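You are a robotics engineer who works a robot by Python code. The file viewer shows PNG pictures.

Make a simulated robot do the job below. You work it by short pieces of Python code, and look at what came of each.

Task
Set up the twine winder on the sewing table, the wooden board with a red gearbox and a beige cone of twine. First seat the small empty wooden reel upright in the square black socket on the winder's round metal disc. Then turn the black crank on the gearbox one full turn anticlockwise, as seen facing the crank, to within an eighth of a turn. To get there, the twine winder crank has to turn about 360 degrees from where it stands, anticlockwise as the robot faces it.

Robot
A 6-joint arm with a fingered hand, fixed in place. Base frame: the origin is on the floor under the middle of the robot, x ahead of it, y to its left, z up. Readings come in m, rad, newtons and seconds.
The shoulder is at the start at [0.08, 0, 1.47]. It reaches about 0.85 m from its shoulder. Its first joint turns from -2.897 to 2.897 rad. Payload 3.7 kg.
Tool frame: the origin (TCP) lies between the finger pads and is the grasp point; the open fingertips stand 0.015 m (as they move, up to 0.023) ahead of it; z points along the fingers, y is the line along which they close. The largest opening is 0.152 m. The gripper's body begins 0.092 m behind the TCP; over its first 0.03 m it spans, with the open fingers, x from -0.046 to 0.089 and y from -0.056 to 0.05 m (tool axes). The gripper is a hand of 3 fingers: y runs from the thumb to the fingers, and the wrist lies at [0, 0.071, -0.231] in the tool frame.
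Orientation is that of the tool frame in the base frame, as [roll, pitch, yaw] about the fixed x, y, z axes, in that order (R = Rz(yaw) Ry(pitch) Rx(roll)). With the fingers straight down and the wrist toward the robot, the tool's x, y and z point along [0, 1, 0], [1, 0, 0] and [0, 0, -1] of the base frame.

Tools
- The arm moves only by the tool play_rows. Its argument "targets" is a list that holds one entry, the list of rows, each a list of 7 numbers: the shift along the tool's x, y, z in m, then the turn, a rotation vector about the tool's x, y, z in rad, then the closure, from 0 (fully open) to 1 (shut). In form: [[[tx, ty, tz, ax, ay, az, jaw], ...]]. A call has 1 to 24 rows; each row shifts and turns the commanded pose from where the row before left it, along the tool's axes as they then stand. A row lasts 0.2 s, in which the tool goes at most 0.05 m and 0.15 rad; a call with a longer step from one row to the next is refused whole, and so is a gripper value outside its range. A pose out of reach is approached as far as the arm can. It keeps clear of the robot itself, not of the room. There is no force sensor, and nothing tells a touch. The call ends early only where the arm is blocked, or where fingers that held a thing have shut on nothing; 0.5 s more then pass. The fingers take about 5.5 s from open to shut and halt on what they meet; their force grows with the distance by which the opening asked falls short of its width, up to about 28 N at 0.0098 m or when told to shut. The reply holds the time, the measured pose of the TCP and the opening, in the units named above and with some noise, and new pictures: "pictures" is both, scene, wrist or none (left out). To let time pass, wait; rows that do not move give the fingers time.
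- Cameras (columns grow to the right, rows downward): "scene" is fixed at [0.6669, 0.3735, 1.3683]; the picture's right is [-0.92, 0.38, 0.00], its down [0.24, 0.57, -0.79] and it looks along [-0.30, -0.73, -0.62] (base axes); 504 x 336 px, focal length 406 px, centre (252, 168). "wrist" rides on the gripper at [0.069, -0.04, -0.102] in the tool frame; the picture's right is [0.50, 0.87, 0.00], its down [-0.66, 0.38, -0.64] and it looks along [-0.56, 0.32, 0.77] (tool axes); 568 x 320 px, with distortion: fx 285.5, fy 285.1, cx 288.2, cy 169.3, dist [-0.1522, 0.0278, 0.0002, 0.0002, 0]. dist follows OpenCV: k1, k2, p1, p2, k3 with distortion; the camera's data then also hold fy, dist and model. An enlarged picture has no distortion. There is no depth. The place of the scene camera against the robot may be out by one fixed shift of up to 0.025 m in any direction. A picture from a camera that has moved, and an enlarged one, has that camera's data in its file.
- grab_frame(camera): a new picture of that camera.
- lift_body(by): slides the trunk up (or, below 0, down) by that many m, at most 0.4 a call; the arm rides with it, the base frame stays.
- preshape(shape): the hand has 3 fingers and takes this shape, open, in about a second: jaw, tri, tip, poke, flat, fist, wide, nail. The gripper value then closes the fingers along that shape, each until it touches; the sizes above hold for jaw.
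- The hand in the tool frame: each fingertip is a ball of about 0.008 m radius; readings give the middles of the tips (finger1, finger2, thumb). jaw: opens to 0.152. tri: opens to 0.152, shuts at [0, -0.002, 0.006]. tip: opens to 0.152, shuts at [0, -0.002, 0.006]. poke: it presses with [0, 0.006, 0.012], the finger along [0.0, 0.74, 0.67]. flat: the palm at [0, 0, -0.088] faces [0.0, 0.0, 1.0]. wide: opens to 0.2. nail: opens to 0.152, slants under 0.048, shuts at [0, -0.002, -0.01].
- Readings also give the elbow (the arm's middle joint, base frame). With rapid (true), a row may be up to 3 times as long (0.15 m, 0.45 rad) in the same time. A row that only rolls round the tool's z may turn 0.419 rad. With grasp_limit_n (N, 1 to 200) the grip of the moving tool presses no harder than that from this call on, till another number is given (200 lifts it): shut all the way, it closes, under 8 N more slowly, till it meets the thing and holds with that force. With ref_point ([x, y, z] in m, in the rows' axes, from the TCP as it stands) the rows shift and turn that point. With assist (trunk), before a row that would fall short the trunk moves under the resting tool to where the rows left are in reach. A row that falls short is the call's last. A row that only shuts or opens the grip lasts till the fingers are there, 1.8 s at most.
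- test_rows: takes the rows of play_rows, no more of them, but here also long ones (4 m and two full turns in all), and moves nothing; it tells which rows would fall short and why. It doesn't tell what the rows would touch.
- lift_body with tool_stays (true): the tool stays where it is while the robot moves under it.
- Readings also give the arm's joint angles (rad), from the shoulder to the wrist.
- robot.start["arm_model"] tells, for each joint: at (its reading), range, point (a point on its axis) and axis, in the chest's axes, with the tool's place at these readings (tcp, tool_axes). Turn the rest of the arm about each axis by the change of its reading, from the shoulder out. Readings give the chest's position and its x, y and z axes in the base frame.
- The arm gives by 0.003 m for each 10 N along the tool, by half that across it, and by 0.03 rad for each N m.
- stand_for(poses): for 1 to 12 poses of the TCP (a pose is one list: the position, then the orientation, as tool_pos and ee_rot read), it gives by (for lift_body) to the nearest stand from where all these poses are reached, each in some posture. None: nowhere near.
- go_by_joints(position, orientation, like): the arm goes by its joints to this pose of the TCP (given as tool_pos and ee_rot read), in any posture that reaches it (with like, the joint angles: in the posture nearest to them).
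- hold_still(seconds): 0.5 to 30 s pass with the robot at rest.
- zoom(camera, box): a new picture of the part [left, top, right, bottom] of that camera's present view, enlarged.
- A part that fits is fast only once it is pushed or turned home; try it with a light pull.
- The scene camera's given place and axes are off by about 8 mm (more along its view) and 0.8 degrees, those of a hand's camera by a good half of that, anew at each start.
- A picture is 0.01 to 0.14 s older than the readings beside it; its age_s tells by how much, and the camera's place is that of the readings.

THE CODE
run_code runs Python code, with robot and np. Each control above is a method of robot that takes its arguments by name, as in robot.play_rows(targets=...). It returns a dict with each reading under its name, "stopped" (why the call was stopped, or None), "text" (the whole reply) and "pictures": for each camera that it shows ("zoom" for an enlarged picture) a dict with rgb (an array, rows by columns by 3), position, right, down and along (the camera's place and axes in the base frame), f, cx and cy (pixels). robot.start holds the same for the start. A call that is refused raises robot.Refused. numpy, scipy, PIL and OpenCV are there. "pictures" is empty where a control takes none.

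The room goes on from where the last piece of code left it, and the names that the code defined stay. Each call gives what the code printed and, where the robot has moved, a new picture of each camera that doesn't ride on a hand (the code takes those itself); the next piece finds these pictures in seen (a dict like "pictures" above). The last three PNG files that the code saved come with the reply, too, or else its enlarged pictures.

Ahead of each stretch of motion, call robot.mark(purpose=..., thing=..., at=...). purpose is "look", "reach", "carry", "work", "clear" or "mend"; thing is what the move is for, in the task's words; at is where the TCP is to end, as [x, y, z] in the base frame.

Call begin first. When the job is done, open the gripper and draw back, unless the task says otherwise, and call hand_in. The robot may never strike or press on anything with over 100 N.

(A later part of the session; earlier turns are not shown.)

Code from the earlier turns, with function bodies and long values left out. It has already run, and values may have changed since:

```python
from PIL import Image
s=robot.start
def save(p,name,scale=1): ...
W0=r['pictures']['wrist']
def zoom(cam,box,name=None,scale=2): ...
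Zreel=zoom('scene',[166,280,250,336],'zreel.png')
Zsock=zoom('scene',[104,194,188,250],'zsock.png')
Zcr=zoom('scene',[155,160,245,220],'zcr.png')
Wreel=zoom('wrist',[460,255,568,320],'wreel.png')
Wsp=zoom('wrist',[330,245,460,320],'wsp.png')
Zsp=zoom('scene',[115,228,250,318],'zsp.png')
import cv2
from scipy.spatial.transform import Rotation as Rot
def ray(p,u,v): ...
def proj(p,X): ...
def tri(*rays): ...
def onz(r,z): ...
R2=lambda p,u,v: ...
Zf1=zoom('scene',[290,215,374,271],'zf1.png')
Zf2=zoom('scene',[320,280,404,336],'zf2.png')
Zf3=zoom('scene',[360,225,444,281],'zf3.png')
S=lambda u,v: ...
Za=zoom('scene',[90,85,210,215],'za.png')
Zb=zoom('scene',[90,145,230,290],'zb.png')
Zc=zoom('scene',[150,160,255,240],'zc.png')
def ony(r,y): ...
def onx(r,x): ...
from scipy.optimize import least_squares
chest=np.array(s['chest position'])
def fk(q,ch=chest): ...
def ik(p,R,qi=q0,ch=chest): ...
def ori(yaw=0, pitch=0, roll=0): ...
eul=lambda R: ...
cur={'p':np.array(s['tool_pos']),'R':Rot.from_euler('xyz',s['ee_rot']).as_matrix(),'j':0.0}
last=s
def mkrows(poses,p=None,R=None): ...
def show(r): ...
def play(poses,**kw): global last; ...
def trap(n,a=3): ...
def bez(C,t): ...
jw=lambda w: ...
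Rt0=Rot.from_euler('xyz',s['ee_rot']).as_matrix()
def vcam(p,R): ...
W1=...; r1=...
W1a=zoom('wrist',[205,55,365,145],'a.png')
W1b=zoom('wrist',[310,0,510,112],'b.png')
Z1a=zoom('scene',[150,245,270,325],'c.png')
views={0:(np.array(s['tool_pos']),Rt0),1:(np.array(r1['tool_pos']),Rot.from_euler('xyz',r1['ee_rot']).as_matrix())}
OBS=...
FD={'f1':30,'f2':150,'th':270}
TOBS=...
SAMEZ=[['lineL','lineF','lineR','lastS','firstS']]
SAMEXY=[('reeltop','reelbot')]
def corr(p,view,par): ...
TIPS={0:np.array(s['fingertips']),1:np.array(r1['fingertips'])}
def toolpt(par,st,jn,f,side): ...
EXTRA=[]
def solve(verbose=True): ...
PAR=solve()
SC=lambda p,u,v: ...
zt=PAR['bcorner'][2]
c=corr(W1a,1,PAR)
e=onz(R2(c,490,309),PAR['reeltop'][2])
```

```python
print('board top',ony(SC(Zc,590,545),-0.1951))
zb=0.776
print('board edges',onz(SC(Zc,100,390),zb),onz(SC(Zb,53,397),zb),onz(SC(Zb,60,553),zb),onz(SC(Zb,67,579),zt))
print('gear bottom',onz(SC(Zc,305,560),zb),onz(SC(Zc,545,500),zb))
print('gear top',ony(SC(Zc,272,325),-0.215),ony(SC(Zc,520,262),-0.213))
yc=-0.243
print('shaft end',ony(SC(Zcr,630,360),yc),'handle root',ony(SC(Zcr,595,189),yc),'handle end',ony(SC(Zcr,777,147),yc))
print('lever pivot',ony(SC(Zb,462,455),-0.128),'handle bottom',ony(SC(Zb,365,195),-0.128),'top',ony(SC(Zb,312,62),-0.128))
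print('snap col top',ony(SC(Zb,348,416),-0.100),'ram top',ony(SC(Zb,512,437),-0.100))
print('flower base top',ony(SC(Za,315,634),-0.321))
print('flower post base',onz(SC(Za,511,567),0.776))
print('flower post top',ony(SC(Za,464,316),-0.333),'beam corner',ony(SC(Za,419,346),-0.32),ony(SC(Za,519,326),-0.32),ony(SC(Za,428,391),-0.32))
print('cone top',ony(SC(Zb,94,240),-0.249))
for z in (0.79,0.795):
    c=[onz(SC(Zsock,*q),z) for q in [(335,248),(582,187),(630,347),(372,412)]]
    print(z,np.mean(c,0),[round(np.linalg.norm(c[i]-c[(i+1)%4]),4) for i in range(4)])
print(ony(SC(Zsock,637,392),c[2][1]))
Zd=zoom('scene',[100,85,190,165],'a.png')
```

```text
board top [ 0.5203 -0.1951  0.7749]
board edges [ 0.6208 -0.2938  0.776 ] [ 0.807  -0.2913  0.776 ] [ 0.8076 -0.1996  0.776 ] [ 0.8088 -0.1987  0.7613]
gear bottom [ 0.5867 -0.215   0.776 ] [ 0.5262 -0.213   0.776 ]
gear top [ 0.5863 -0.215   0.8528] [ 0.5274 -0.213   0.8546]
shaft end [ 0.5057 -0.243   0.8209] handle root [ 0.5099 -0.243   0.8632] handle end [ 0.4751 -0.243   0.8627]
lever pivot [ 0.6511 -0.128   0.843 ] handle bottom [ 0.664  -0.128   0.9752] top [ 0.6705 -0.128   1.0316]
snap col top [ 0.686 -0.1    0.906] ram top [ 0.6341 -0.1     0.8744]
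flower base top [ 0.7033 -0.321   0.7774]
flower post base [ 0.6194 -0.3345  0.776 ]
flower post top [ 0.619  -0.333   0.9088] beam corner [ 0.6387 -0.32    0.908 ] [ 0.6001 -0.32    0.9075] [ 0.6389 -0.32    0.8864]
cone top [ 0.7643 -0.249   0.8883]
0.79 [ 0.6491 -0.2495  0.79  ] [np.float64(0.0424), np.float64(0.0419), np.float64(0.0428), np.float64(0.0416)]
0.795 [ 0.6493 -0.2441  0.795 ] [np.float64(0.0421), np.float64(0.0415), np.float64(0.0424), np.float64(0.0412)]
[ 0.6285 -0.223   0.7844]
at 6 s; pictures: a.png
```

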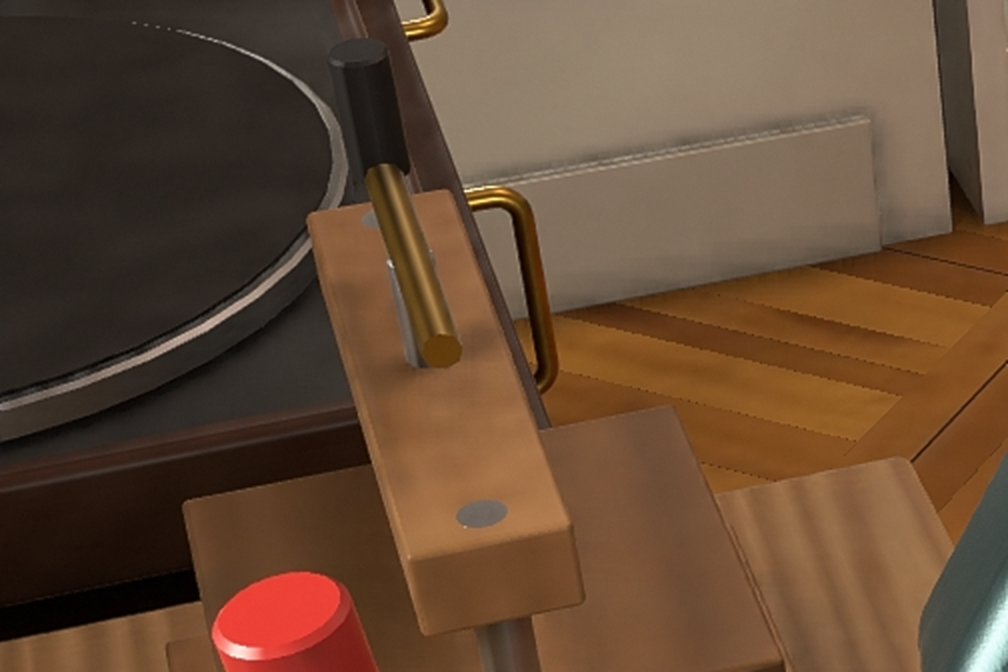

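```python
def seg(a,b,r,n=6): return [(np.array(a,float)+(np.array(b,float)-a)*t,r) for t in np.linspace(0,1,n)]
def hand(w):
    rt=w/2+.008; H=[]
    for f,a in FD.items():
        u=np.array([np.cos(np.radians(a)),np.sin(np.radians(a)),0]); Z=np.array([0,0,1.])
        tip=u*rt+Z*.006; dis=u*(rt+.016)+Z*-.011; mid=u*(.063+(rt-.04)*.25)+Z*-.045; base=u*.04+Z*-.095
        H+=[(f,)+x for x in seg(tip,dis,.0105,3)+seg(dis,mid,.012,4)+seg(mid,base,.012,5)]
    H+=[('body',np.array([0,0,-.125]),.055),('cam',np.array([.076,-.044,-.111]),.022)]
    H+=[('link',)+x for x in seg([0,.02,-.165],[0,.071,-.231],.045,3)]
    return H
def dbox(P,lo,hi): return np.linalg.norm(np.maximum(0,np.maximum(np.array(lo)-P,P-np.array(hi))),axis=1)
def dcap(P,a,b,r):
    a=np.array(a);b=np.array(b);t=np.clip((P-a)@(b-a)/((b-a)@(b-a)),0,1); return np.linalg.norm(P-a-t[:,None]*(b-a),axis=1)-r
OB={'lever':lambda P:np.minimum(dcap(P,[.651,-.128,.843],[.664,-.128,.975],.006),dcap(P,[.664,-.128,.975],[.6705,-.128,1.03],.014)),
'ram':lambda P:dcap(P,[.634,-.1,.8],[.634,-.1,.865],.02),'col':lambda P:dcap(P,[.686,-.1,.77],[.686,-.1,.9],.014),
'gear':lambda P:dbox(P,[.526,-.277,.77],[.588,-.212,.856]),'beam':lambda P:dbox(P,[.6,-.51,.886],[.639,-.319,.909]),
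'post':lambda P:dcap(P,[.619,-.334,.77],[.619,-.334,.9],.007),'tbar':lambda P:dcap(P,[.619,-.36,.94],[.619,-.47,.94],.008),
'cone':lambda P:np.minimum(dcap(P,[.764,-.247,.78],[.764,-.247,.88],.02),dcap(P,[.764,-.247,.78],[.764,-.247,.82],.035))}
def clear(p,R,w,reel=False):
    H=hand(w)
    if reel: H=H+[('reel',np.array([0,0,.04]),.016)]
    P=np.array([p+R@h[1] for h in H]); rr=np.array([h[2] for h in H]); out=[]
    for n,f in OB.items():
        d=f(P)-rr; i=d.argmin(); out.append((round(float(d[i]),3),n,H[i][0]))
    return sorted(out)[:2]
from scipy.interpolate import BSpline
def spline(C,n,a=3,k=3):
    C=np.array(C,float); m=len(C); k=min(k,m-1)
    kn=np.r_[np.zeros(k),np.linspace(0,1,m-k+1),np.ones(k)]
    u=np.linspace(0,1,600); Q=BSpline(kn,C,k)(u); L=np.r_[0,np.cumsum(np.linalg.norm(np.diff(Q[:,:3],axis=0),axis=1))]
    return BSpline(kn,C,k)(np.interp(trap(n,a)*L[-1],L,u))
G=np.array([.5893,.0012,.805])
Cc=[[*G,-160],[.589,.001,.85,-160],[.545,-.02,.905,-160],[.53,-.12,.93,-160],[.57,-.225,.93,-155],[.648,-.245,.925,-146],[.649,-.245,.90,-145],[.649,-.245,.865,-145]]
for dz in (-.24,):
    q=np.array([0,.5,0,1.5,.3,-1.4,2.7])
    for x in spline(Cc,20):
        q,e=ik(x[:3],ori(x[3]),q,chest+[0,0,dz]); print(x,q,e,clear(x[:3],ori(x[3]),.013,True))
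    for z in (.82,.85,.88):
        p=np.array([.649,-.245,z]); print(p,*ik(p,ori(-145),q,chest+[0,0,dz]),clear(p,ori(-145),.05))
print(clear(G,ori(-160),.062))
```

```text
[   0.589    0.001    0.813 -160.   ] [ 0.0523  0.5107  0.      1.5583  0.2571 -1.4163  2.7867] 0.0 [(0.023, 'col', 'cam'), (0.035, 'ram', 'cam')]
[   0.587    -0.        0.8288 -160.    ] [ 0.055   0.5233  0.      1.6002  0.2569 -1.4696  2.7984] 0.0 [(0.031, 'col', 'cam'), (0.041, 'ram', 'f1')]
[   0.5803   -0.0042    0.8515 -160.    ] [ 0.0653  0.5362  0.      1.672   0.2619 -1.5538  2.8119] 0.0 [(0.035, 'lever', 'cam'), (0.047, 'col', 'cam')]
[   0.5701   -0.012     0.8717 -160.    ] [ 0.0852  0.5431  0.      1.7486  0.2746 -1.6383  2.8191] 0.0 [(0.03, 'lever', 'cam'), (0.059, 'ram', 'f1')]
[   0.5585   -0.0242    0.8887 -160.    ] [ 0.1168  0.5478  0.      1.819   0.2962 -1.7168  2.8182] 0.0 [(0.027, 'lever', 'cam'), (0.067, 'ram', 'f1')]
[   0.5484   -0.0411    0.9023 -159.9978] [ 0.1609  0.5557  0.      1.8696  0.3267 -1.7817  2.8074] 0.0 [(0.025, 'lever', 'cam'), (0.068, 'ram', 'reel')]
[   0.5416   -0.0617    0.9124 -159.9501] [ 0.214   0.5695  0.      1.8925  0.3633 -1.828   2.7867] 0.0 [(0.025, 'lever', 'cam'), (0.064, 'ram', 'reel')]
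[   0.5382   -0.0844    0.9194 -159.785 ] [ 0.2706  0.5886  0.      1.8887  0.4018 -1.856   2.7569] 0.0 [(0.03, 'lever', 'cam'), (0.062, 'ram', 'reel')]
[   0.538    -0.108     0.924  -159.4441] [ 0.3263  0.6127  0.      1.861   0.4394 -1.8682  2.7191] 0.0 [(0.038, 'lever', 'cam'), (0.062, 'ram', 'reel')]
[   0.5408   -0.1316    0.927  -158.8769] [ 0.3781  0.6424  0.      1.8114  0.4742 -1.8674  2.6736] 0.0 [(0.046, 'lever', 'th'), (0.065, 'ram', 'reel')]
[   0.5463   -0.1549    0.9287 -158.0551] [ 0.4243  0.6781  0.      1.7414  0.5051 -1.8556  2.6206] 0.0 [(0.039, 'lever', 'th'), (0.05, 'gear', 'reel')]
[   0.5547   -0.1773    0.9295 -156.9572] [ 0.4634  0.7207  0.      1.6509  0.5316 -1.8336  2.5603] 0.0 [(0.032, 'gear', 'reel'), (0.037, 'lever', 'th')]
[   0.5664   -0.1983    0.9295 -155.5257] [ 0.4939  0.7719  0.      1.5376  0.5536 -1.801   2.492 ] 0.0 [(0.02, 'gear', 'reel'), (0.04, 'lever', 'th')]
[   0.5821   -0.2164    0.9289 -153.6544] [ 0.5134  0.8344  0.      1.3966  0.5712 -1.7559  2.4148] 0.0 [(0.017, 'gear', 'reel'), (0.045, 'lever', 'th')]
[   0.6019   -0.2298    0.9275 -151.3228] [ 0.52    0.9094  0.      1.2246  0.5851 -1.6959  2.3283] 0.0 [(0.018, 'gear', 'reel'), (0.05, 'lever', 'th')]
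[   0.6238   -0.2386    0.9238 -148.6899] [ 0.517   0.9966  0.      1.0168  0.5974 -1.6166  2.2295] 0.0 [(0.029, 'gear', 'reel'), (0.043, 'beam', 'f1')]
[   0.6435   -0.2437    0.9122 -146.0756] [ 0.5106  1.0886  0.      0.7676  0.6124 -1.5081  2.11  ] 0.0 [(0.033, 'beam', 'f1'), (0.042, 'gear', 'reel')]
[   0.6486   -0.2449    0.889  -145.1274] [ 0.509   1.1144  0.      0.6222  0.6245 -1.419   2.0283] 0.0 [(0.021, 'beam', 'f1'), (0.039, 'post', 'f1')]
[   0.649    -0.245     0.873  -145.0101] [ 0.5089  1.1183  0.      0.5529  0.6319 -1.3672  1.9877] 0.0 [(0.013, 'beam', 'f1'), (0.032, 'gear', 'f2')]
[   0.649   -0.245    0.865 -145.   ] [ 0.5089  1.1226  0.      0.513   0.6366 -1.3387  1.9659] 0.0 [(0.011, 'beam', 'f1'), (0.027, 'gear', 'f2')]
[ 0.649 -0.245  0.82 ] [ 0.5085  1.1702  0.      0.2354  0.6853 -1.1477  1.8138] 0.0047 [(-0.003, 'gear', 'f2'), (0.013, 'beam', 'f1')]
[ 0.649 -0.245  0.85 ] [ 0.5089  1.1442  0.      0.4076  0.6503 -1.2716  1.9138] 0.0 [(0.005, 'gear', 'f2'), (0.008, 'beam', 'f1')]
[ 0.649 -0.245  0.88 ] [ 0.5089  1.1174  0.      0.5815  0.6288 -1.3897  2.0042] 0.0 [(0.011, 'beam', 'f1'), (0.025, 'gear', 'f2')]
[(0.02, 'col', 'cam'), (0.03, 'ram', 'cam')]
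at 6 s; pictures: none, as the robot has not moved
```

```python
for z in (.82,.85,.93):
    p=np.array([.649,-.245,z]); print(p,*ik(p,ori(-160),q,chest+[0,0,-.24]))
robot.mark(purpose='reach',thing='small empty wooden reel',at=[0.589,0.001,0.806])
r=robot.lift_body(by=-0.24,tool_stays=True); show(r); r2=r
W2=robot.grab_frame(camera='wrist')['pictures']['wrist']; save(W2,'w.png',2)
W2a=zoom('wrist',[205,55,365,145],'a.png')
print(proj(corr(W2a,99,PAR),PAR['reeltop'])*2,proj(corr(W2a,99,PAR),PAR['reelbot'])*2)
```

```text
[ 0.649 -0.245  0.82 ] [ 0.4912  1.0153  0.      0.578   0.5532 -1.1466  2.1852] 0.0
[ 0.649 -0.245  0.85 ] [ 0.4912  1.0049  0.      0.7144  0.528  -1.2546  2.2547] 0.0
[ 0.649 -0.245  0.93 ] [ 0.4912  1.0628  0.      0.894   0.5026 -1.4615  2.3742] 0.0
{'stopped': None, 'time_s': 9.7, 'tool_pos': [0.5867, -0.0059, 0.8709], 'ee_rot': [-3.138, 0.0, -1.223], 'width': 0.0617, 'fingertips': [[0.0343, 0.0201, 0.0059], [-0.034, 0.0205, 0.0054], [-0.0009, -0.0395, 0.0061]], 'joint angles': [0.066, 0.567, 0.0, 1.672, 0.26, -1.58, 2.82], 'chest position': [0.0013, 0.0003, 1.2347]}
[509.0056 462.074 ] [520.3617 218.3289]
at 10 s; pictures: scene, w.png, a.png
```

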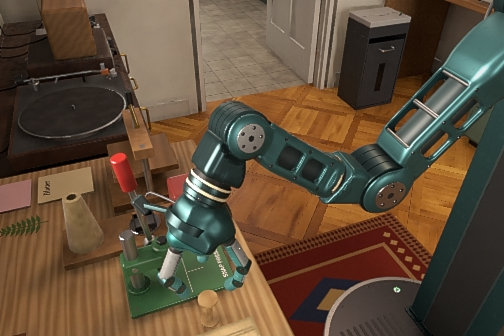

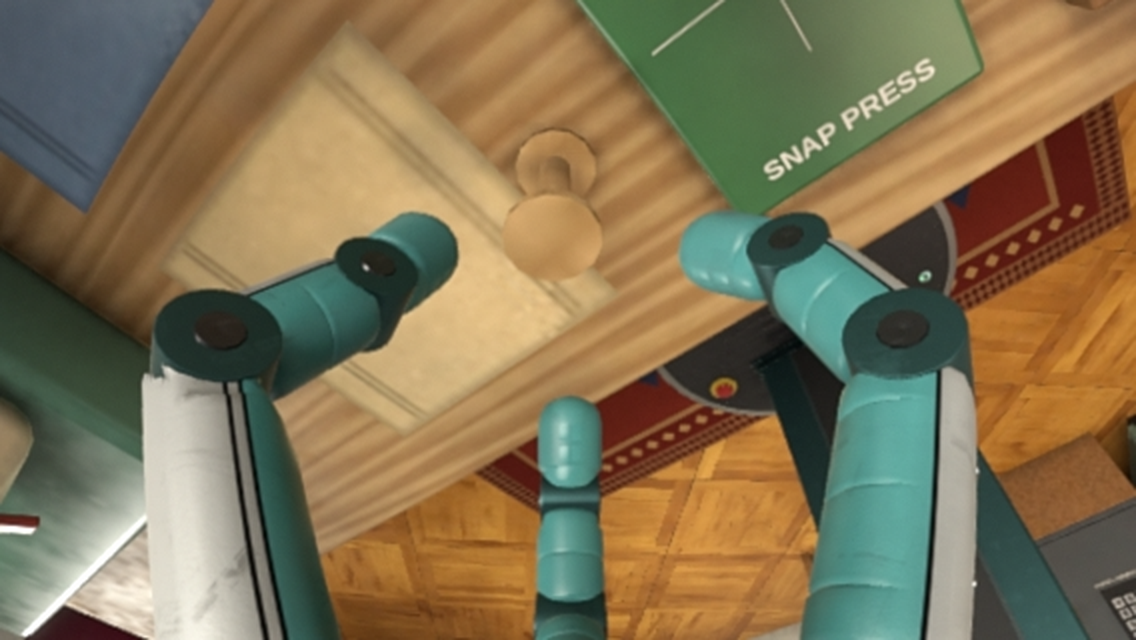

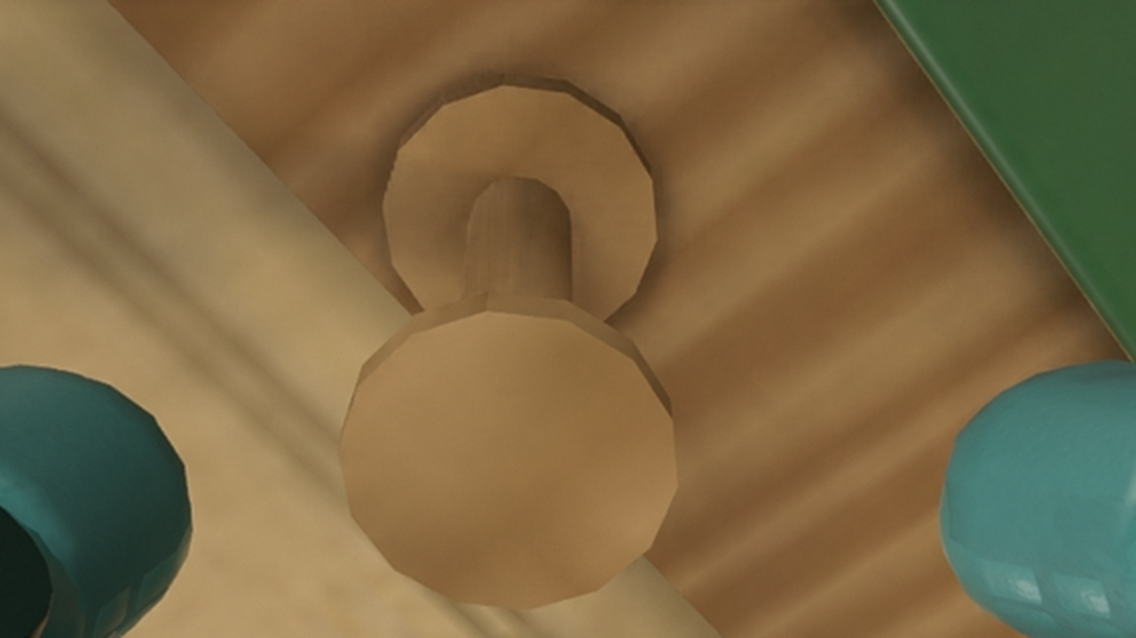

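```python
def sync(r=None):
    r=r or last
    cur.update(p=np.array(r['tool_pos']),R=Rot.from_euler('xyz',r['ee_rot']).as_matrix())
sync(r2); chest2=np.array(r2['chest position'])
G=np.array([.5893,.0012,.8065]); RG_=ori(-160)
C=[cur['p'],[.5893,.0012,.85],[.5893,.0012,.83],G]
ws=[.058,.054,.05,.05,.05,.05,.046]
r=play([(bez(C,t),RG_,jw(w)) for t,w in zip(trap(7,2),ws)],pictures='wrist'); r3=r
W3=r['pictures']['wrist']; save(W3,'w.png',2)
W3a=zoom('wrist',[165,85,405,220],'a.png')
Z3=zoom('scene',[150,256,270,336],'c.png')
print(proj(corr(W3a,99,PAR),PAR['reeltop'])*2,proj(corr(W3a,99,PAR),PAR['reelbot'])*2)
```

```text
{'stopped': None, 'time_s': 11.5, 'tool_pos': [0.5894, 0.0016, 0.8053], 'ee_rot': [3.138, 0.002, -1.222], 'width': 0.0461, 'fingertips': [[0.0269, 0.0151, 0.0056], [-0.0263, 0.0152, 0.0052], [-0.0002, -0.0315, 0.0054]], 'joint angles': [0.049, 0.497, 0.0, 1.531, 0.257, -1.381, 2.782], 'chest position': [0.0012, 0.0003, 1.2349]}
err [ 0.0001  0.0004 -0.0012] [ 0.0007  0.0041 -0.0003]
[579.5083 479.4725] [574.9129 188.2559]
at 11 s; pictures: scene, w.png, a.png, c.png
```

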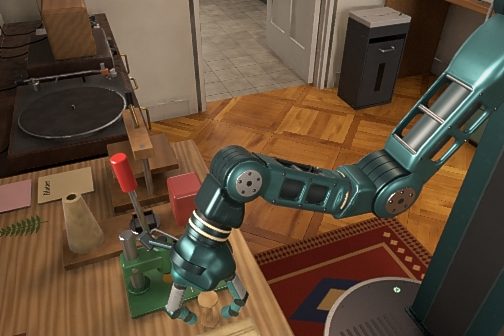

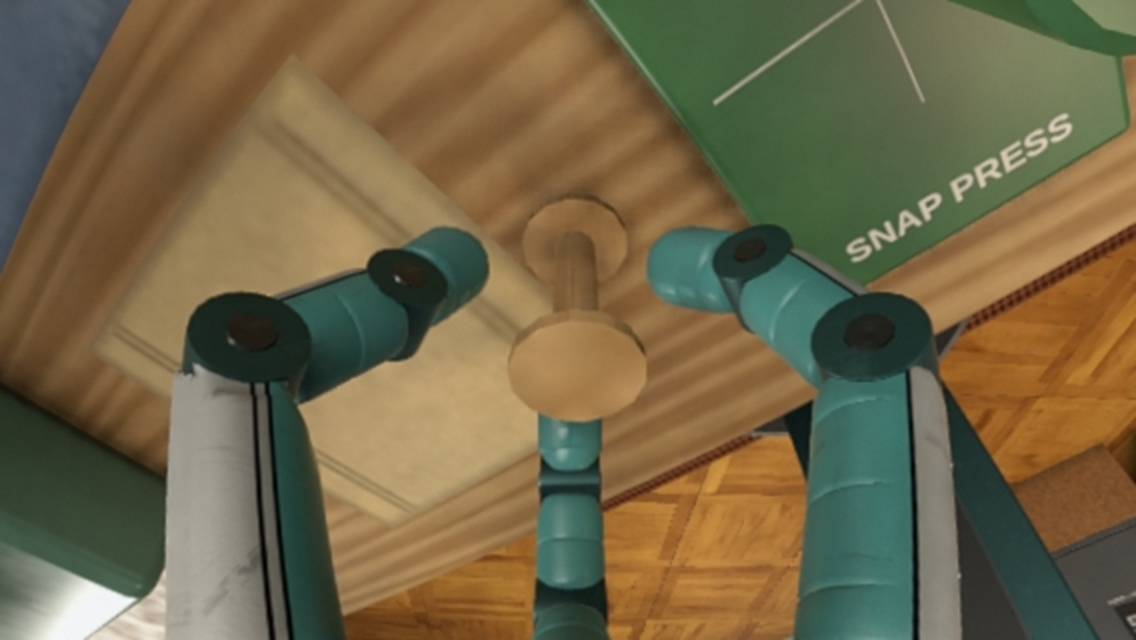

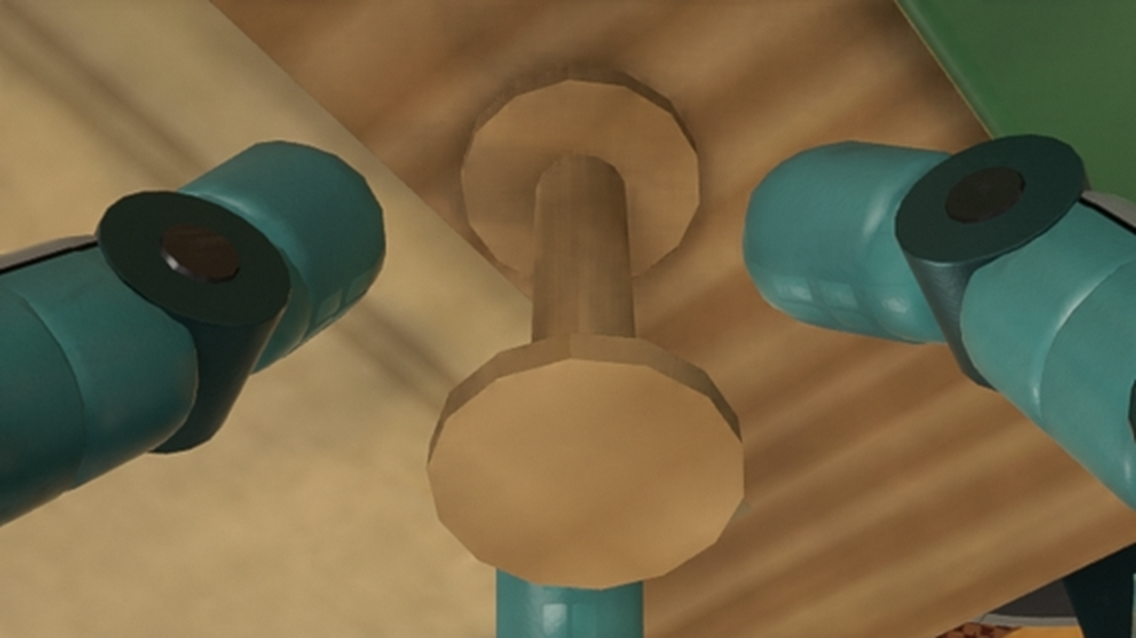

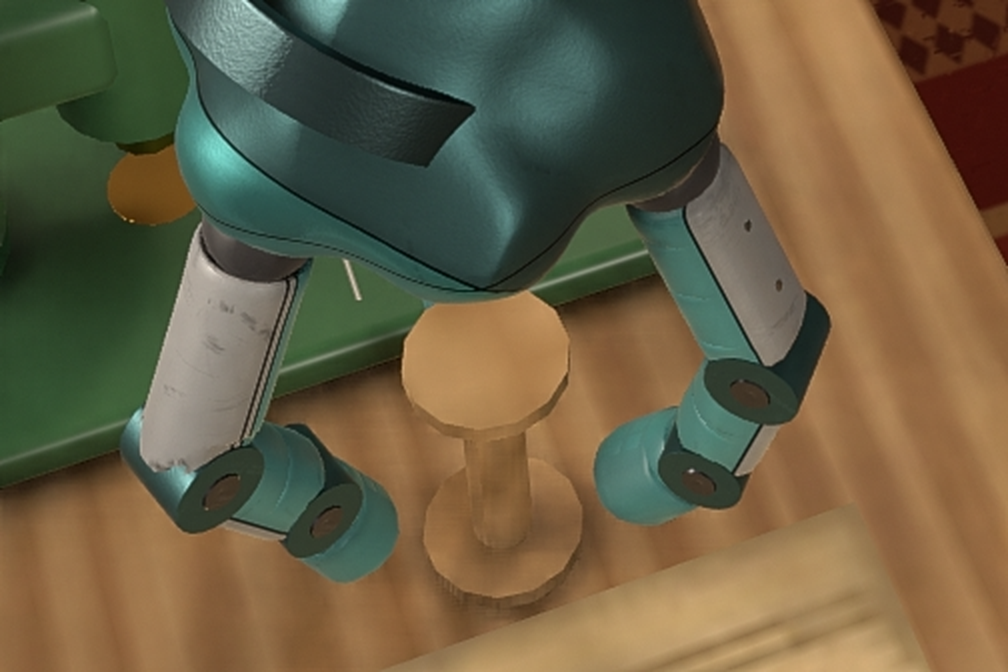

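```python
def addview(k,r):
    views[k]=(np.array(r['tool_pos']),Rot.from_euler('xyz',r['ee_rot']).as_matrix()); TIPS[k]=np.array(r['fingertips'])
addview(3,r3)
OBS+=[('reeltop',W3a,3,586,477,3),('reelbot',W3a,3,580,186,4),('lineL',W3,3,714,103,1.5),('lineF',W3,3,923,101,1.5),('firstS',W3,3,859,250,1.5),('lastS',W3,3,1060,126,1.5),('fab2',W3,3,293,55,2)]
TOBS+=[(3,'mid','th',1,W3,1,251,332,2),(3,'dis','th',1,W3a,1,201,253,3),(3,'mid','f1',-1,W3,1,868,332,2),(3,'dis','f1',-1,W3a,1,985,194,3),
(3,'mid','th',-1,Z3,0,222,491,3),(3,'dis','th',-1,Z3,0,326,523,3),(3,'mid','f2',1,Z3,0,750,394,3),(3,'dis','f2',1,Z3,0,698,481,3),
(3,'tip','th',0,W3a,1,298,228,10),(3,'tip','f1',0,W3a,1,830,228,10),(3,'tip','th',0,Z3,0,354,536,8),(3,'tip','f2',0,Z3,0,638,478,8)]
PAR=solve()
t,Rr=views[3]; e=PAR[('v',3)]
print('reel in tool',Rr.T@(PAR['reeltop']-t-e[:3]),Rr.T@(PAR['reelbot']-t-e[:3]), 'tip centroid',TIPS[3].mean(0))
```

```text
cost 20.816781748960118
sc [-0.0019 -0.0036 -0.0157  0.0057 -0.0004 -0.0091] +- [0.0019 0.0027 0.0033 0.0031 0.0028 0.0026]
wc [ 0.0014 -0.004  -0.0111  0.0003  0.0071  0.0078] +- [0.0007 0.001  0.0015 0.0028 0.0027 0.0029]
w [0.0088 0.0078] +- [0.0007 0.001 ]
tipoff [0.0006 0.0001] +- [0.0007 0.001 ]
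('v', 0) [ 0.     -0.0002  0.0003  0.0002 -0.0005 -0.0014] +- [0.0005 0.0005 0.0005 0.0019 0.002  0.0022]
('v', 1) [-0.0001 -0.0002 -0.0002 -0.0023 -0.0007  0.0008] +- [0.0004 0.0004 0.0005 0.0028 0.002  0.0019]
('v', 3) [ 0.0001  0.0004 -0.0001  0.0005 -0.0001 -0.0004] +- [0.0004 0.0005 0.0004 0.0019 0.0019 0.0018]
reeltop [0.5891 0.001  0.821 ] +- [0.0007 0.0005 0.0016]
reelbot [0.5891 0.001  0.765 ] +- [0.0007 0.0005 0.0017]
lineL [ 0.6019 -0.0549  0.7731] +- [0.0007 0.0006 0.0016]
lineF [ 0.5687 -0.0995  0.7732] +- [0.0008 0.0006 0.0017]
lineR [ 0.6012 -0.1444  0.773 ] +- [0.001  0.0009 0.0017]
lastS [ 0.5368 -0.1322  0.7731] +- [0.0007 0.0007 0.0016]
firstS [ 0.5371 -0.0667  0.7731] +- [0.0006 0.0005 0.0016]
led [-0.088  -0.1918  0.2441] +- [0.0067 0.0045 0.01  ]
fab1 [0.5214 0.0208 0.7617] +- [0.0014 0.0013 0.0027]
fab2 [0.6801 0.02   0.7617] +- [0.001  0.0008 0.0017]
bcorner [ 0.5205 -0.1952  0.7616] +- [0.0013 0.0017 0.0019]
(1, 'mid', True) [ 0.0649 -0.0484] +- [0.0008 0.0018]
(1, 'dis', True) [ 0.0485 -0.0177] +- [0.0009 0.0023]
(1, 'mid', False) [ 0.0608 -0.0466] +- [0.0005 0.0018]
(1, 'dis', False) [ 0.0528 -0.0111] +- [0.0006 0.0023]
(0, 'mid', True) [ 0.069  -0.0495] +- [0.0008 0.0018]
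(0, 'dis', True) [ 0.0819 -0.0153] +- [0.0011 0.0023]
(0, 'mid', False) [ 0.071  -0.0511] +- [0.0006 0.0018]
(0, 'dis', False) [ 0.0824 -0.0172] +- [0.0008 0.0023]
(3, 'mid', True) [ 0.0607 -0.0467] +- [0.0008 0.0019]
(3, 'dis', True) [ 0.0415 -0.0161] +- [0.0008 0.0022]
(3, 'mid', False) [ 0.0572 -0.0455] +- [0.0005 0.0018]
(3, 'dis', False) [ 0.0463 -0.0113] +- [0.0005 0.0022]
  res ('fab1', 1) [1.6471 0.807 ]
reel in tool [ 0.0008  0.0008 -0.0158] [0.0009 0.0006 0.0402] tip centroid [ 0.0001 -0.0004  0.0054]
at 11 s; pictures: none, as the robot has not moved
```

```python
p=cur['p']+cur['R']@np.array([.0008,.0011,0])
r=play([(p,RG_,jw(.040)),(p,RG_,1.0),(p,RG_,1.0)],grasp_limit_n=15,pictures='wrist'); r4=r
W4=r['pictures']['wrist']; save(W4,'w.png',2)
W4a=zoom('wrist',[165,85,405,220],'a.png')
Z4=zoom('scene',[150,256,270,336],'c.png')
```

```text
{'stopped': None, 'time_s': 13.7, 'tool_pos': [0.589, 0.0016, 0.8056], 'ee_rot': [3.138, 0.002, -1.222], 'width': 0.0082, 'fingertips': [[0.01, 0.0062, 0.0057], [-0.0103, 0.0055, 0.0065], [0.0, -0.0091, 0.004]], 'joint angles': [0.052, 0.496, 0.0, 1.534, 0.258, -1.381, 2.78], 'chest position': [0.0011, 0.0003, 1.2349]}
err [ 0.0005  0.0015 -0.0009] [ 0.0007  0.0041 -0.0003]
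at 14 s; pictures: scene, w.png, a.png, c.png
```

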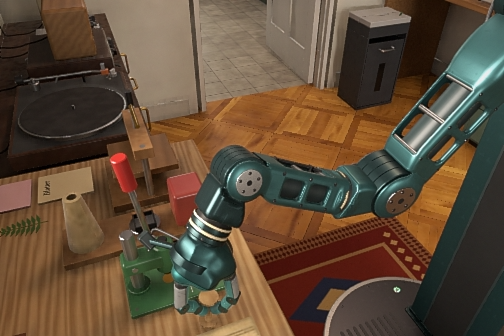

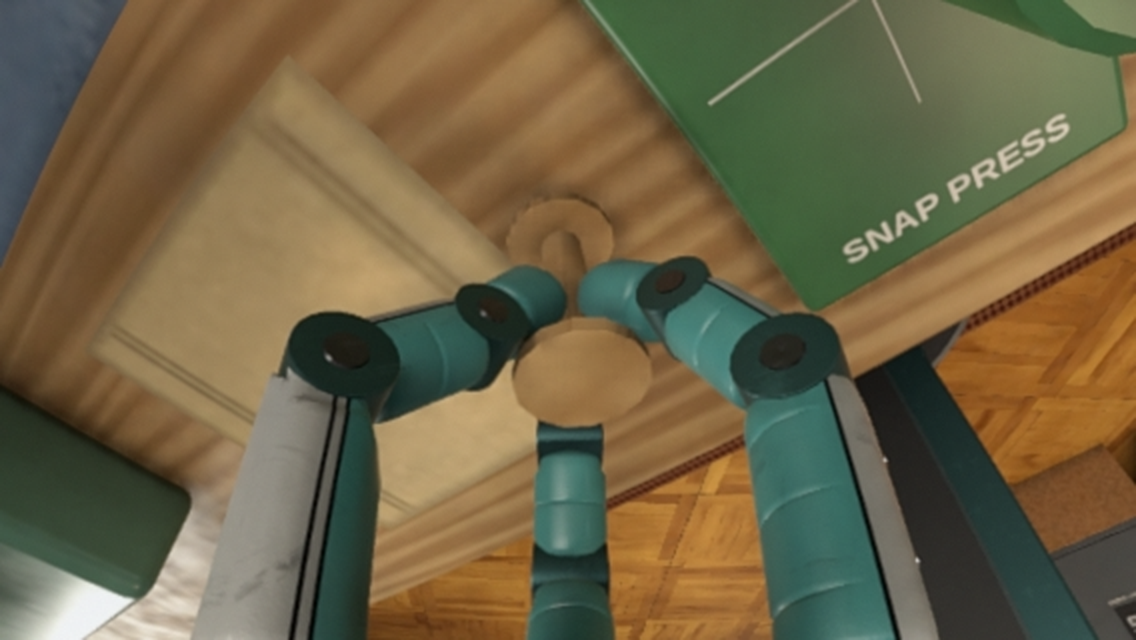

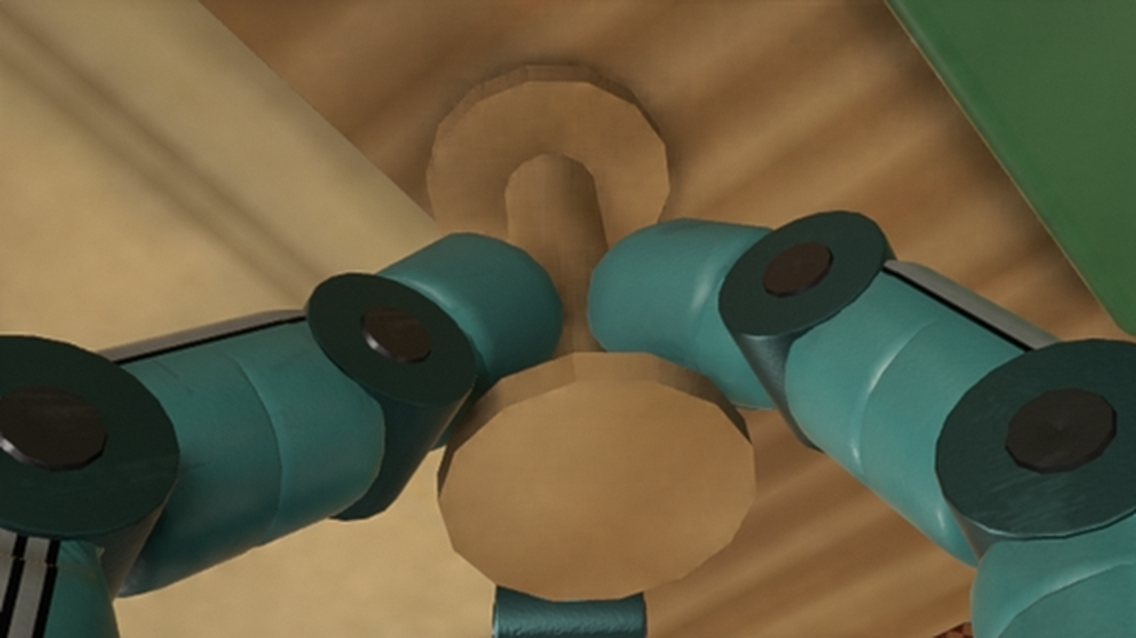

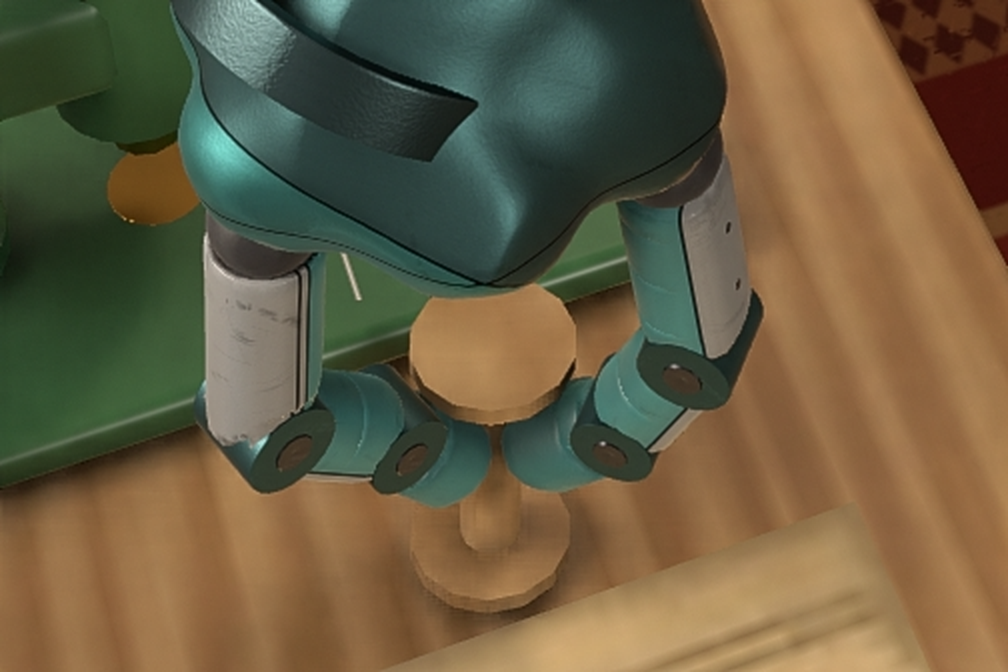

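```python
WC=lambda p,u,v: R2(corr(p,99,PAR),u,v)
def pose(r): return np.array(r['tool_pos']),Rot.from_euler('xyz',r['ee_rot']).as_matrix()
t,Rr=pose(r4)
top,e1=tri(WC(W4a,597,491),SC(Z4,493,346)); bot,e2=tri(WC(W4a,548,187),SC(Z4,490,530))
print(top,e1,bot,e2,np.linalg.norm(top-bot))
ax=(top-bot)/np.linalg.norm(top-bot); print(ax,np.degrees(np.arccos(ax[2])))
topT=Rr.T@(top-t);botT=Rr.T@(bot-t);print(topT,botT)
print('check before',tri(WC(W3a,586,477),SC(Z3,486,358)),tri(WC(W3a,580,186),SC(Z3,503,527)))
def level(R,axT):
    a=R@axT; w=np.cross(a,[0,0,1.]); return Rot.from_rotvec(w/np.linalg.norm(w)*np.arcsin(np.linalg.norm(w))).as_matrix()@R
axT=(topT-botT)/np.linalg.norm(topT-botT)
def hand(w):
    rt=w/2+.008; H=[]
    for f,a in FD.items():
        u=np.array([np.cos(np.radians(a)),np.sin(np.radians(a)),0]); Z=np.array([0,0,1.])
        tip=u*rt+Z*.006
        if f=='th': dis=u*(.0415+(rt-.031)*.85)+Z*-.016; mid=u*(.0607+(rt-.031)*.55)+Z*-.046
        else: dis=u*(.0463+(rt-.031)*.85)+Z*-.011; mid=u*(.0572+(rt-.031)*.5)+Z*-.045
        base=u*.04+Z*-.095
        H+=[(f,)+x for x in seg(tip,dis,.0105,3)+seg(dis,mid,.011,5)+seg(mid,base,.012,5)]
    H+=[('body',np.array([0,0,-.125]),.055),('cam',np.array([.078,-.045,-.113]),.022)]
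    H+=[('link',)+x for x in seg([0,.02,-.165],[0,.071,-.231],.045,3)]
    return H
for yaw in (-150,-160,-170,-180):
    RP=level(ori(yaw),axT); pS=np.array([.649,-.245,.786])-RP@botT
    print(yaw,pS,*ik(pS,RP,q,chest2),clear(pS,RP,.008),clear(pS,RP,.044),clear(pS+[0,0,.03],RP,.044))
```

```text
[ 0.5869 -0.0006  0.8218] [0.0001, 0.0001] [0.5919 0.0022 0.7668] [0.0002, 0.0002] 0.05524147134567101
[-0.0895 -0.0499  0.9947] 5.8811268739779345
[ 0.0013  0.0028 -0.0162] [ 0.0005 -0.003   0.0388]
check before (array([0.5888, 0.0008, 0.8208]), [0.0, 0.0]) (array([0.5887, 0.0009, 0.7644]), [0.0, 0.0])
-150 [ 0.6494 -0.2435  0.8249] [ 0.4644  1.1891  0.      0.2353  0.5381 -1.1131  1.9818] 0.0042 [(0.016, 'gear', 'f2'), (0.024, 'beam', 'f1')] [(0.008, 'gear', 'f2'), (0.017, 'beam', 'f1')] [(0.014, 'beam', 'f1'), (0.015, 'gear', 'f2')]
-160 [ 0.6496 -0.2436  0.8249] [ 0.4552  1.1669  0.      0.2832  0.471  -1.0553  2.1792] 0.0 [(0.021, 'gear', 'f2'), (0.022, 'beam', 'f1')] [(0.014, 'beam', 'f1'), (0.014, 'gear', 'f2')] [(0.01, 'beam', 'f1'), (0.019, 'gear', 'f2')]
-170 [ 0.6498 -0.2437  0.8249] [ 0.4441  1.0785  0.      0.4819  0.365  -1.0806  2.4236] 0.0 [(0.022, 'beam', 'f1'), (0.027, 'gear', 'f2')] [(0.015, 'beam', 'f1'), (0.021, 'cone', 'th')] [(0.011, 'beam', 'f1'), (0.023, 'cone', 'th')]
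-180 [ 0.65   -0.2439  0.8249] [ 0.4316  1.0448  0.      0.5561  0.2589 -1.0616  2.6406] 0.0 [(0.024, 'beam', 'f1'), (0.027, 'cone', 'th')] [(0.017, 'cone', 'th'), (0.018, 'beam', 'f1')] [(0.015, 'beam', 'f1'), (0.019, 'cone', 'th')]
at 14 s; pictures: none, as the robot has not moved
```

```python
from scipy.spatial.transform import Slerp
def slerp(Ra,Rb,t): return Ra@Rot.from_rotvec(Rot.from_matrix(Ra.T@Rb).as_rotvec()*t).as_matrix()
RP=level(ori(-172),axT); pH=np.array([.649,-.245,.822])-RP@botT
G=cur['p']
Cc=[[*G,0],[G[0],G[1],.85,0],[.545,-.02,.91,0],[.528,-.12,.935,0],[.57,-.228,.935,0.3],[pH[0],pH[1],.93,.9],[pH[0],pH[1],.90,1],[*pH,1]]
path2=[(x[:3],slerp(RG_,RP,x[3]),1.0) for x in spline(Cc,19)]
q=np.array(r4['joint angles'])
for p,R,j in path2:
    q,e=ik(p,R,q,chest2); print(p,q,e,clear(p,R,.01,True))
print(robot.test_rows(targets=[mkrows(path2+[(pH-[0,0,.045],RP,1.0)])])['text'])
```

```text
[ 0.5882 -0.0001  0.8152] [ 0.0554  0.5055  0.      1.5774  0.2584 -1.4304  2.7876] 0.0 [(0.022, 'col', 'cam'), (0.037, 'ram', 'cam')]
[ 0.5859 -0.0013  0.8324] [ 0.0585  0.5196  0.      1.6228  0.2586 -1.4886  2.8003] 0.0 [(0.033, 'col', 'cam'), (0.039, 'lever', 'cam')]
[ 0.5782 -0.006   0.8568] [ 0.0705  0.534   0.      1.7006  0.265  -1.5803  2.8147] 0.0 [(0.03, 'lever', 'cam'), (0.052, 'col', 'cam')]
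[ 0.567  -0.015   0.8786] [ 0.0937  0.5429  0.      1.7816  0.2805 -1.6716  2.822 ] 0.0 [(0.027, 'lever', 'cam'), (0.063, 'ram', 'f1')]
[ 0.5547 -0.0291  0.8968] [ 0.1306  0.5511  0.      1.8526  0.3066 -1.7549  2.8201] 0.0 [(0.024, 'lever', 'cam'), (0.07, 'ram', 'reel')]
[ 0.5448 -0.0486  0.9109] [ 0.1817  0.5637  0.      1.8981  0.3424 -1.8206  2.8069] 0.0 [(0.024, 'lever', 'cam'), (0.067, 'ram', 'reel')]
[ 0.5387 -0.0719  0.9207] [ 0.2411  0.5819  0.      1.9117  0.3818 -1.8636  2.7837] 0.0 [(0.027, 'lever', 'cam'), (0.065, 'ram', 'reel')]
[ 0.5365 -0.0971  0.9271] [ 0.3014  0.6053  0.      1.8954  0.4177 -1.8851  2.7533] 0.0 [(0.035, 'lever', 'cam'), (0.064, 'ram', 'reel')]
[ 0.538  -0.1229  0.931 ] [ 0.3573  0.6346  0.      1.8527  0.4451 -1.8882  2.7183] 0.0 [(0.048, 'lever', 'cam'), (0.066, 'ram', 'reel')]
[ 0.543  -0.1484  0.9333] [ 0.4056  0.6704  0.      1.7864  0.4616 -1.8757  2.6808] 0.0 [(0.047, 'lever', 'th'), (0.058, 'gear', 'reel')]
[ 0.5514 -0.1731  0.9344] [ 0.4446  0.7133  0.      1.6982  0.4667 -1.8486  2.643 ] 0.0 [(0.038, 'gear', 'reel'), (0.044, 'lever', 'th')]
[ 0.5634 -0.1963  0.9346] [ 0.4725  0.7646  0.      1.5869  0.4595 -1.8057  2.6077] 0.0 [(0.026, 'gear', 'reel'), (0.048, 'lever', 'th')]
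[ 0.5801 -0.2162  0.934 ] [ 0.486   0.8272  0.      1.448   0.4382 -1.7435  2.5798] 0.0 [(0.022, 'gear', 'reel'), (0.055, 'lever', 'th')]
[ 0.6018 -0.2305  0.9325] [ 0.482   0.9022  0.      1.278   0.4026 -1.658   2.5658] 0.0 [(0.022, 'gear', 'reel'), (0.052, 'lever', 'body')]
[ 0.6261 -0.2389  0.9279] [ 0.4653  0.9867  0.      1.0751  0.3598 -1.5456  2.5642] 0.0 [(0.032, 'gear', 'reel'), (0.047, 'lever', 'body')]
[ 0.6457 -0.2429  0.9127] [ 0.4471  1.0593  0.      0.8573  0.3224 -1.4059  2.5644] 0.0 [(0.039, 'beam', 'f1'), (0.041, 'gear', 'reel')]
[ 0.6496 -0.2437  0.887 ] [ 0.4423  1.0621  0.      0.7538  0.3152 -1.3096  2.5495] 0.0 [(0.029, 'beam', 'f1'), (0.042, 'gear', 'reel')]
[ 0.6499 -0.2438  0.8696] [ 0.4418  1.0554  0.      0.7025  0.3185 -1.2544  2.5333] 0.0 [(0.021, 'beam', 'f1'), (0.034, 'post', 'f1')]
[ 0.6499 -0.2438  0.8609] [ 0.4417  1.0532  0.      0.6742  0.3216 -1.2255  2.5234] 0.0 [(0.02, 'beam', 'f1'), (0.032, 'cone', 'th')]
every row is in reach
fingertips at the last pose, as now bent (base frame): [[0.644, -0.254, 0.811], [0.641, -0.234, 0.81], [0.659, -0.241, 0.81]]
at 14 s; pictures: scene
```

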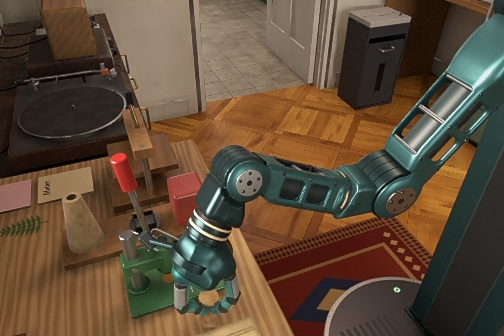

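```python
robot.mark(purpose='carry',thing='small empty wooden reel',at=[0.650,-0.244,0.825])
r=play(path2,pictures='wrist'); r5=r
W5=r['pictures']['wrist']; save(W5,'w.png',2)
W5a=zoom('wrist',[205,55,365,145],'a.png')
Z5=zoom('scene',[98,170,194,234],'c.png')
```

```text
{'stopped': None, 'time_s': 18.0, 'tool_pos': [0.6491, -0.2443, 0.8593], 'ee_rot': [3.032, -0.013, -1.428], 'width': 0.0081, 'fingertips': [[0.01, 0.0062, 0.0057], [-0.0103, 0.0055, 0.0065], [0.0005, -0.0108, 0.0049]], 'joint angles': [0.44, 1.063, 0.0, 0.63, 0.325, -1.197, 2.513], 'chest position': [0.0013, 0.0001, 1.2349]}
err [-0.0008 -0.0005 -0.0016] [0.0007 0.0048 0.0024]
at 18 s; pictures: scene, w.png, a.png, c.png
```

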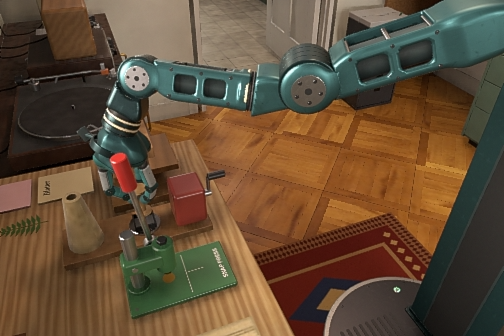

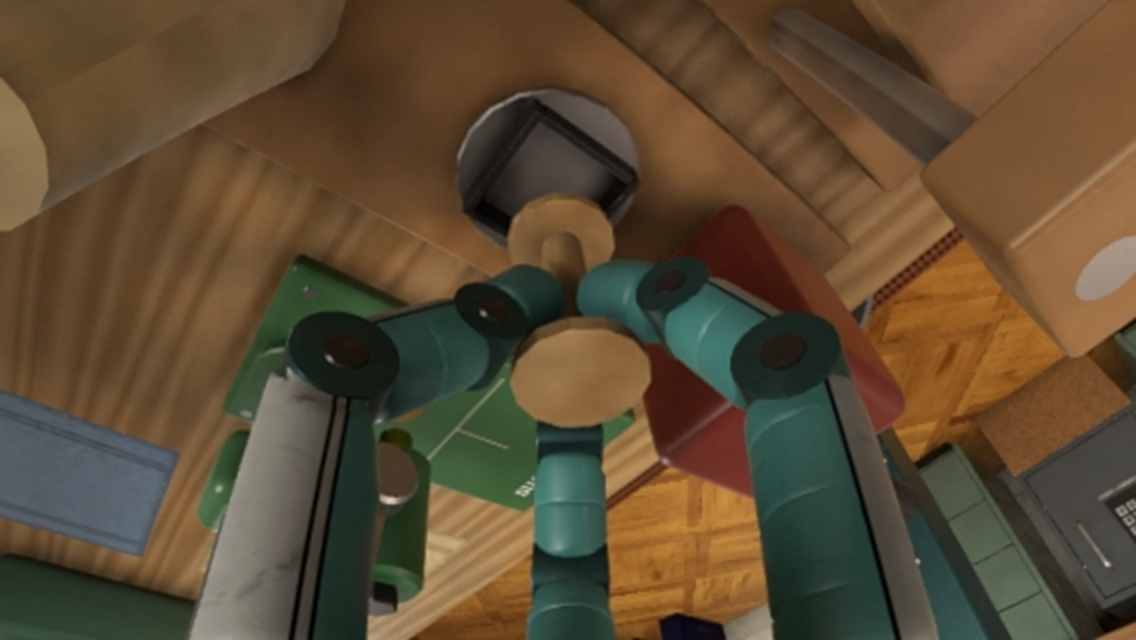

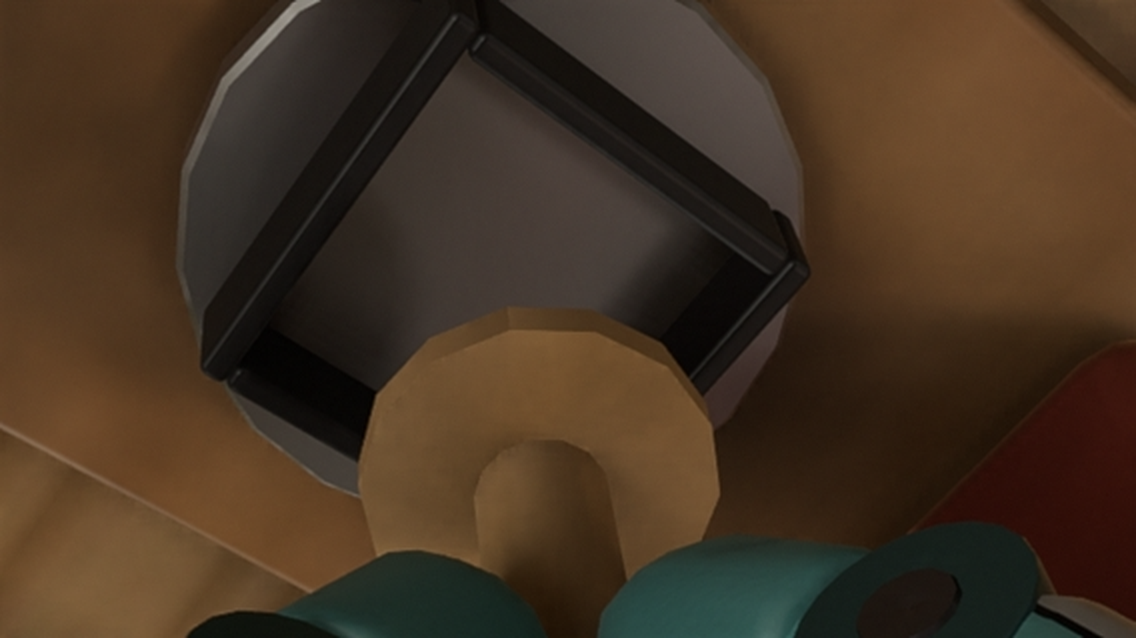

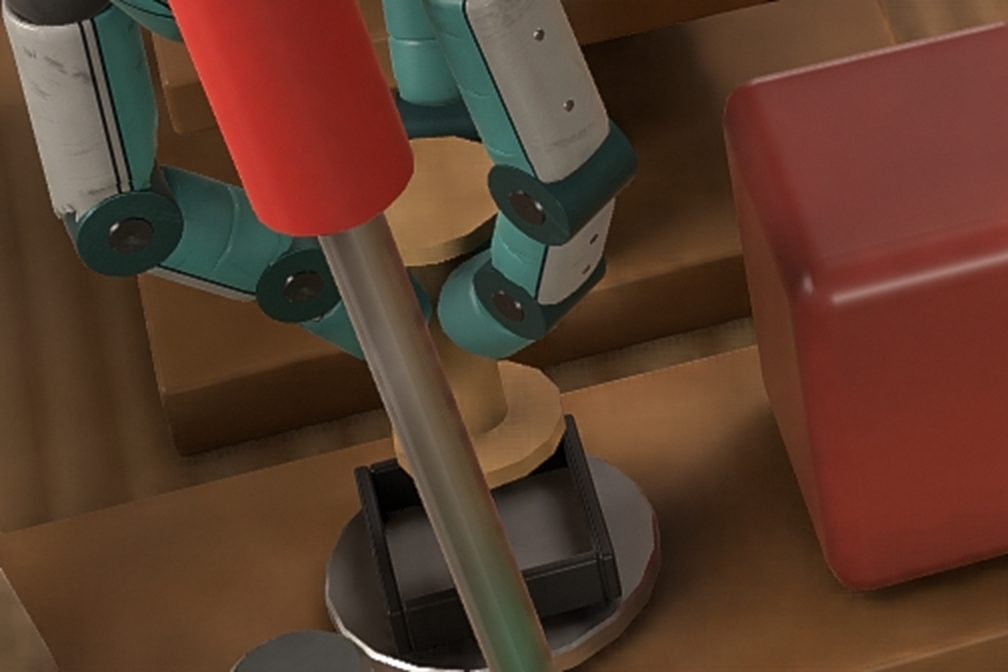

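```python
addview(5,r5)
OBS+=[('skA',W5a,5,467,31,4),('skB',W5a,5,219,365,4),('skC',W5a,5,793,269,4),('skA',Zsock,None,345,251,3),('skB',Zsock,None,380,406,3),('skC',Zsock,None,576,193,3),
('lineF',W5,5,509,448,1.5),('lineL',W5,5,428,459,4)]
SAMEZ.append(['skA','skB','skC'])
PAR=solve(False)
for k in ('sc','wc',('v',5),'skA','skB','skC','reeltop','bcorner'): print(k,PAR[k])
SK=(PAR['skB']+PAR['skC'])/2; print('socket',SK,np.linalg.norm(PAR['skA']-PAR['skB']),np.linalg.norm(PAR['skA']-PAR['skC']))
W5c=lambda p,u,v:R2(corr(p,5,PAR),u,v)
bot,e=tri(W5c(W5a,540,493),SC(Z5,478,418)); print('bot',bot,e)
top,e=tri(W5c(W5,581,378),SC(Z5,430,194)); print('top',top,e)
def draw(p,cam,pts,name,gain=1.0,scale=2):
    im=np.clip(255*(np.asarray(p['rgb'])/255.)**gain,0,255).astype(np.uint8); im=cv2.resize(im,None,fx=scale,fy=scale,interpolation=cv2.INTER_CUBIC)
    for X in pts:
        u=proj(cam,X)*scale; cv2.circle(im,(int(round(u[0])),int(round(u[1]))),2,(0,255,255),-1)
    Image.fromarray(im).save(name)
ring=lambda c,r,n=28:[c+r*np.array([np.cos(a),np.sin(a),0]) for a in np.linspace(0,2*np.pi,n,endpoint=False)]
pts=ring(bot,.016)+ring(top,.016)+ring(SK,.016)
draw(W5a,corr(W5a,5,PAR),pts,'a.png',.6); draw(Z5,corr(Z5,None,PAR),pts,'c.png',.7)
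W5b=zoom('wrist',[300,80,540,290],'b.png')
```

```text
sc [-0.0012 -0.0034 -0.0166  0.006  -0.0016 -0.0095]
wc [ 0.0013 -0.0041 -0.0111 -0.0001  0.0079  0.0069]
('v', 5) [-0.0001  0.      0.      0.0002  0.0002  0.0001]
skA [ 0.6691 -0.2647  0.7948]
skB [ 0.6698 -0.2245  0.795 ]
skC [ 0.6298 -0.2645  0.7948]
reeltop [0.5892 0.0011 0.8209]
bcorner [ 0.5209 -0.1954  0.7615]
socket [ 0.6498 -0.2445  0.7949] 0.04014631087544603 0.0393403501404483
bot [ 0.6471 -0.2424  0.8207] [0.0, 0.0]
top [ 0.6475 -0.2428  0.8759] [0.0005, 0.0005]
at 18 s; pictures: a.png, c.png, b.png
```

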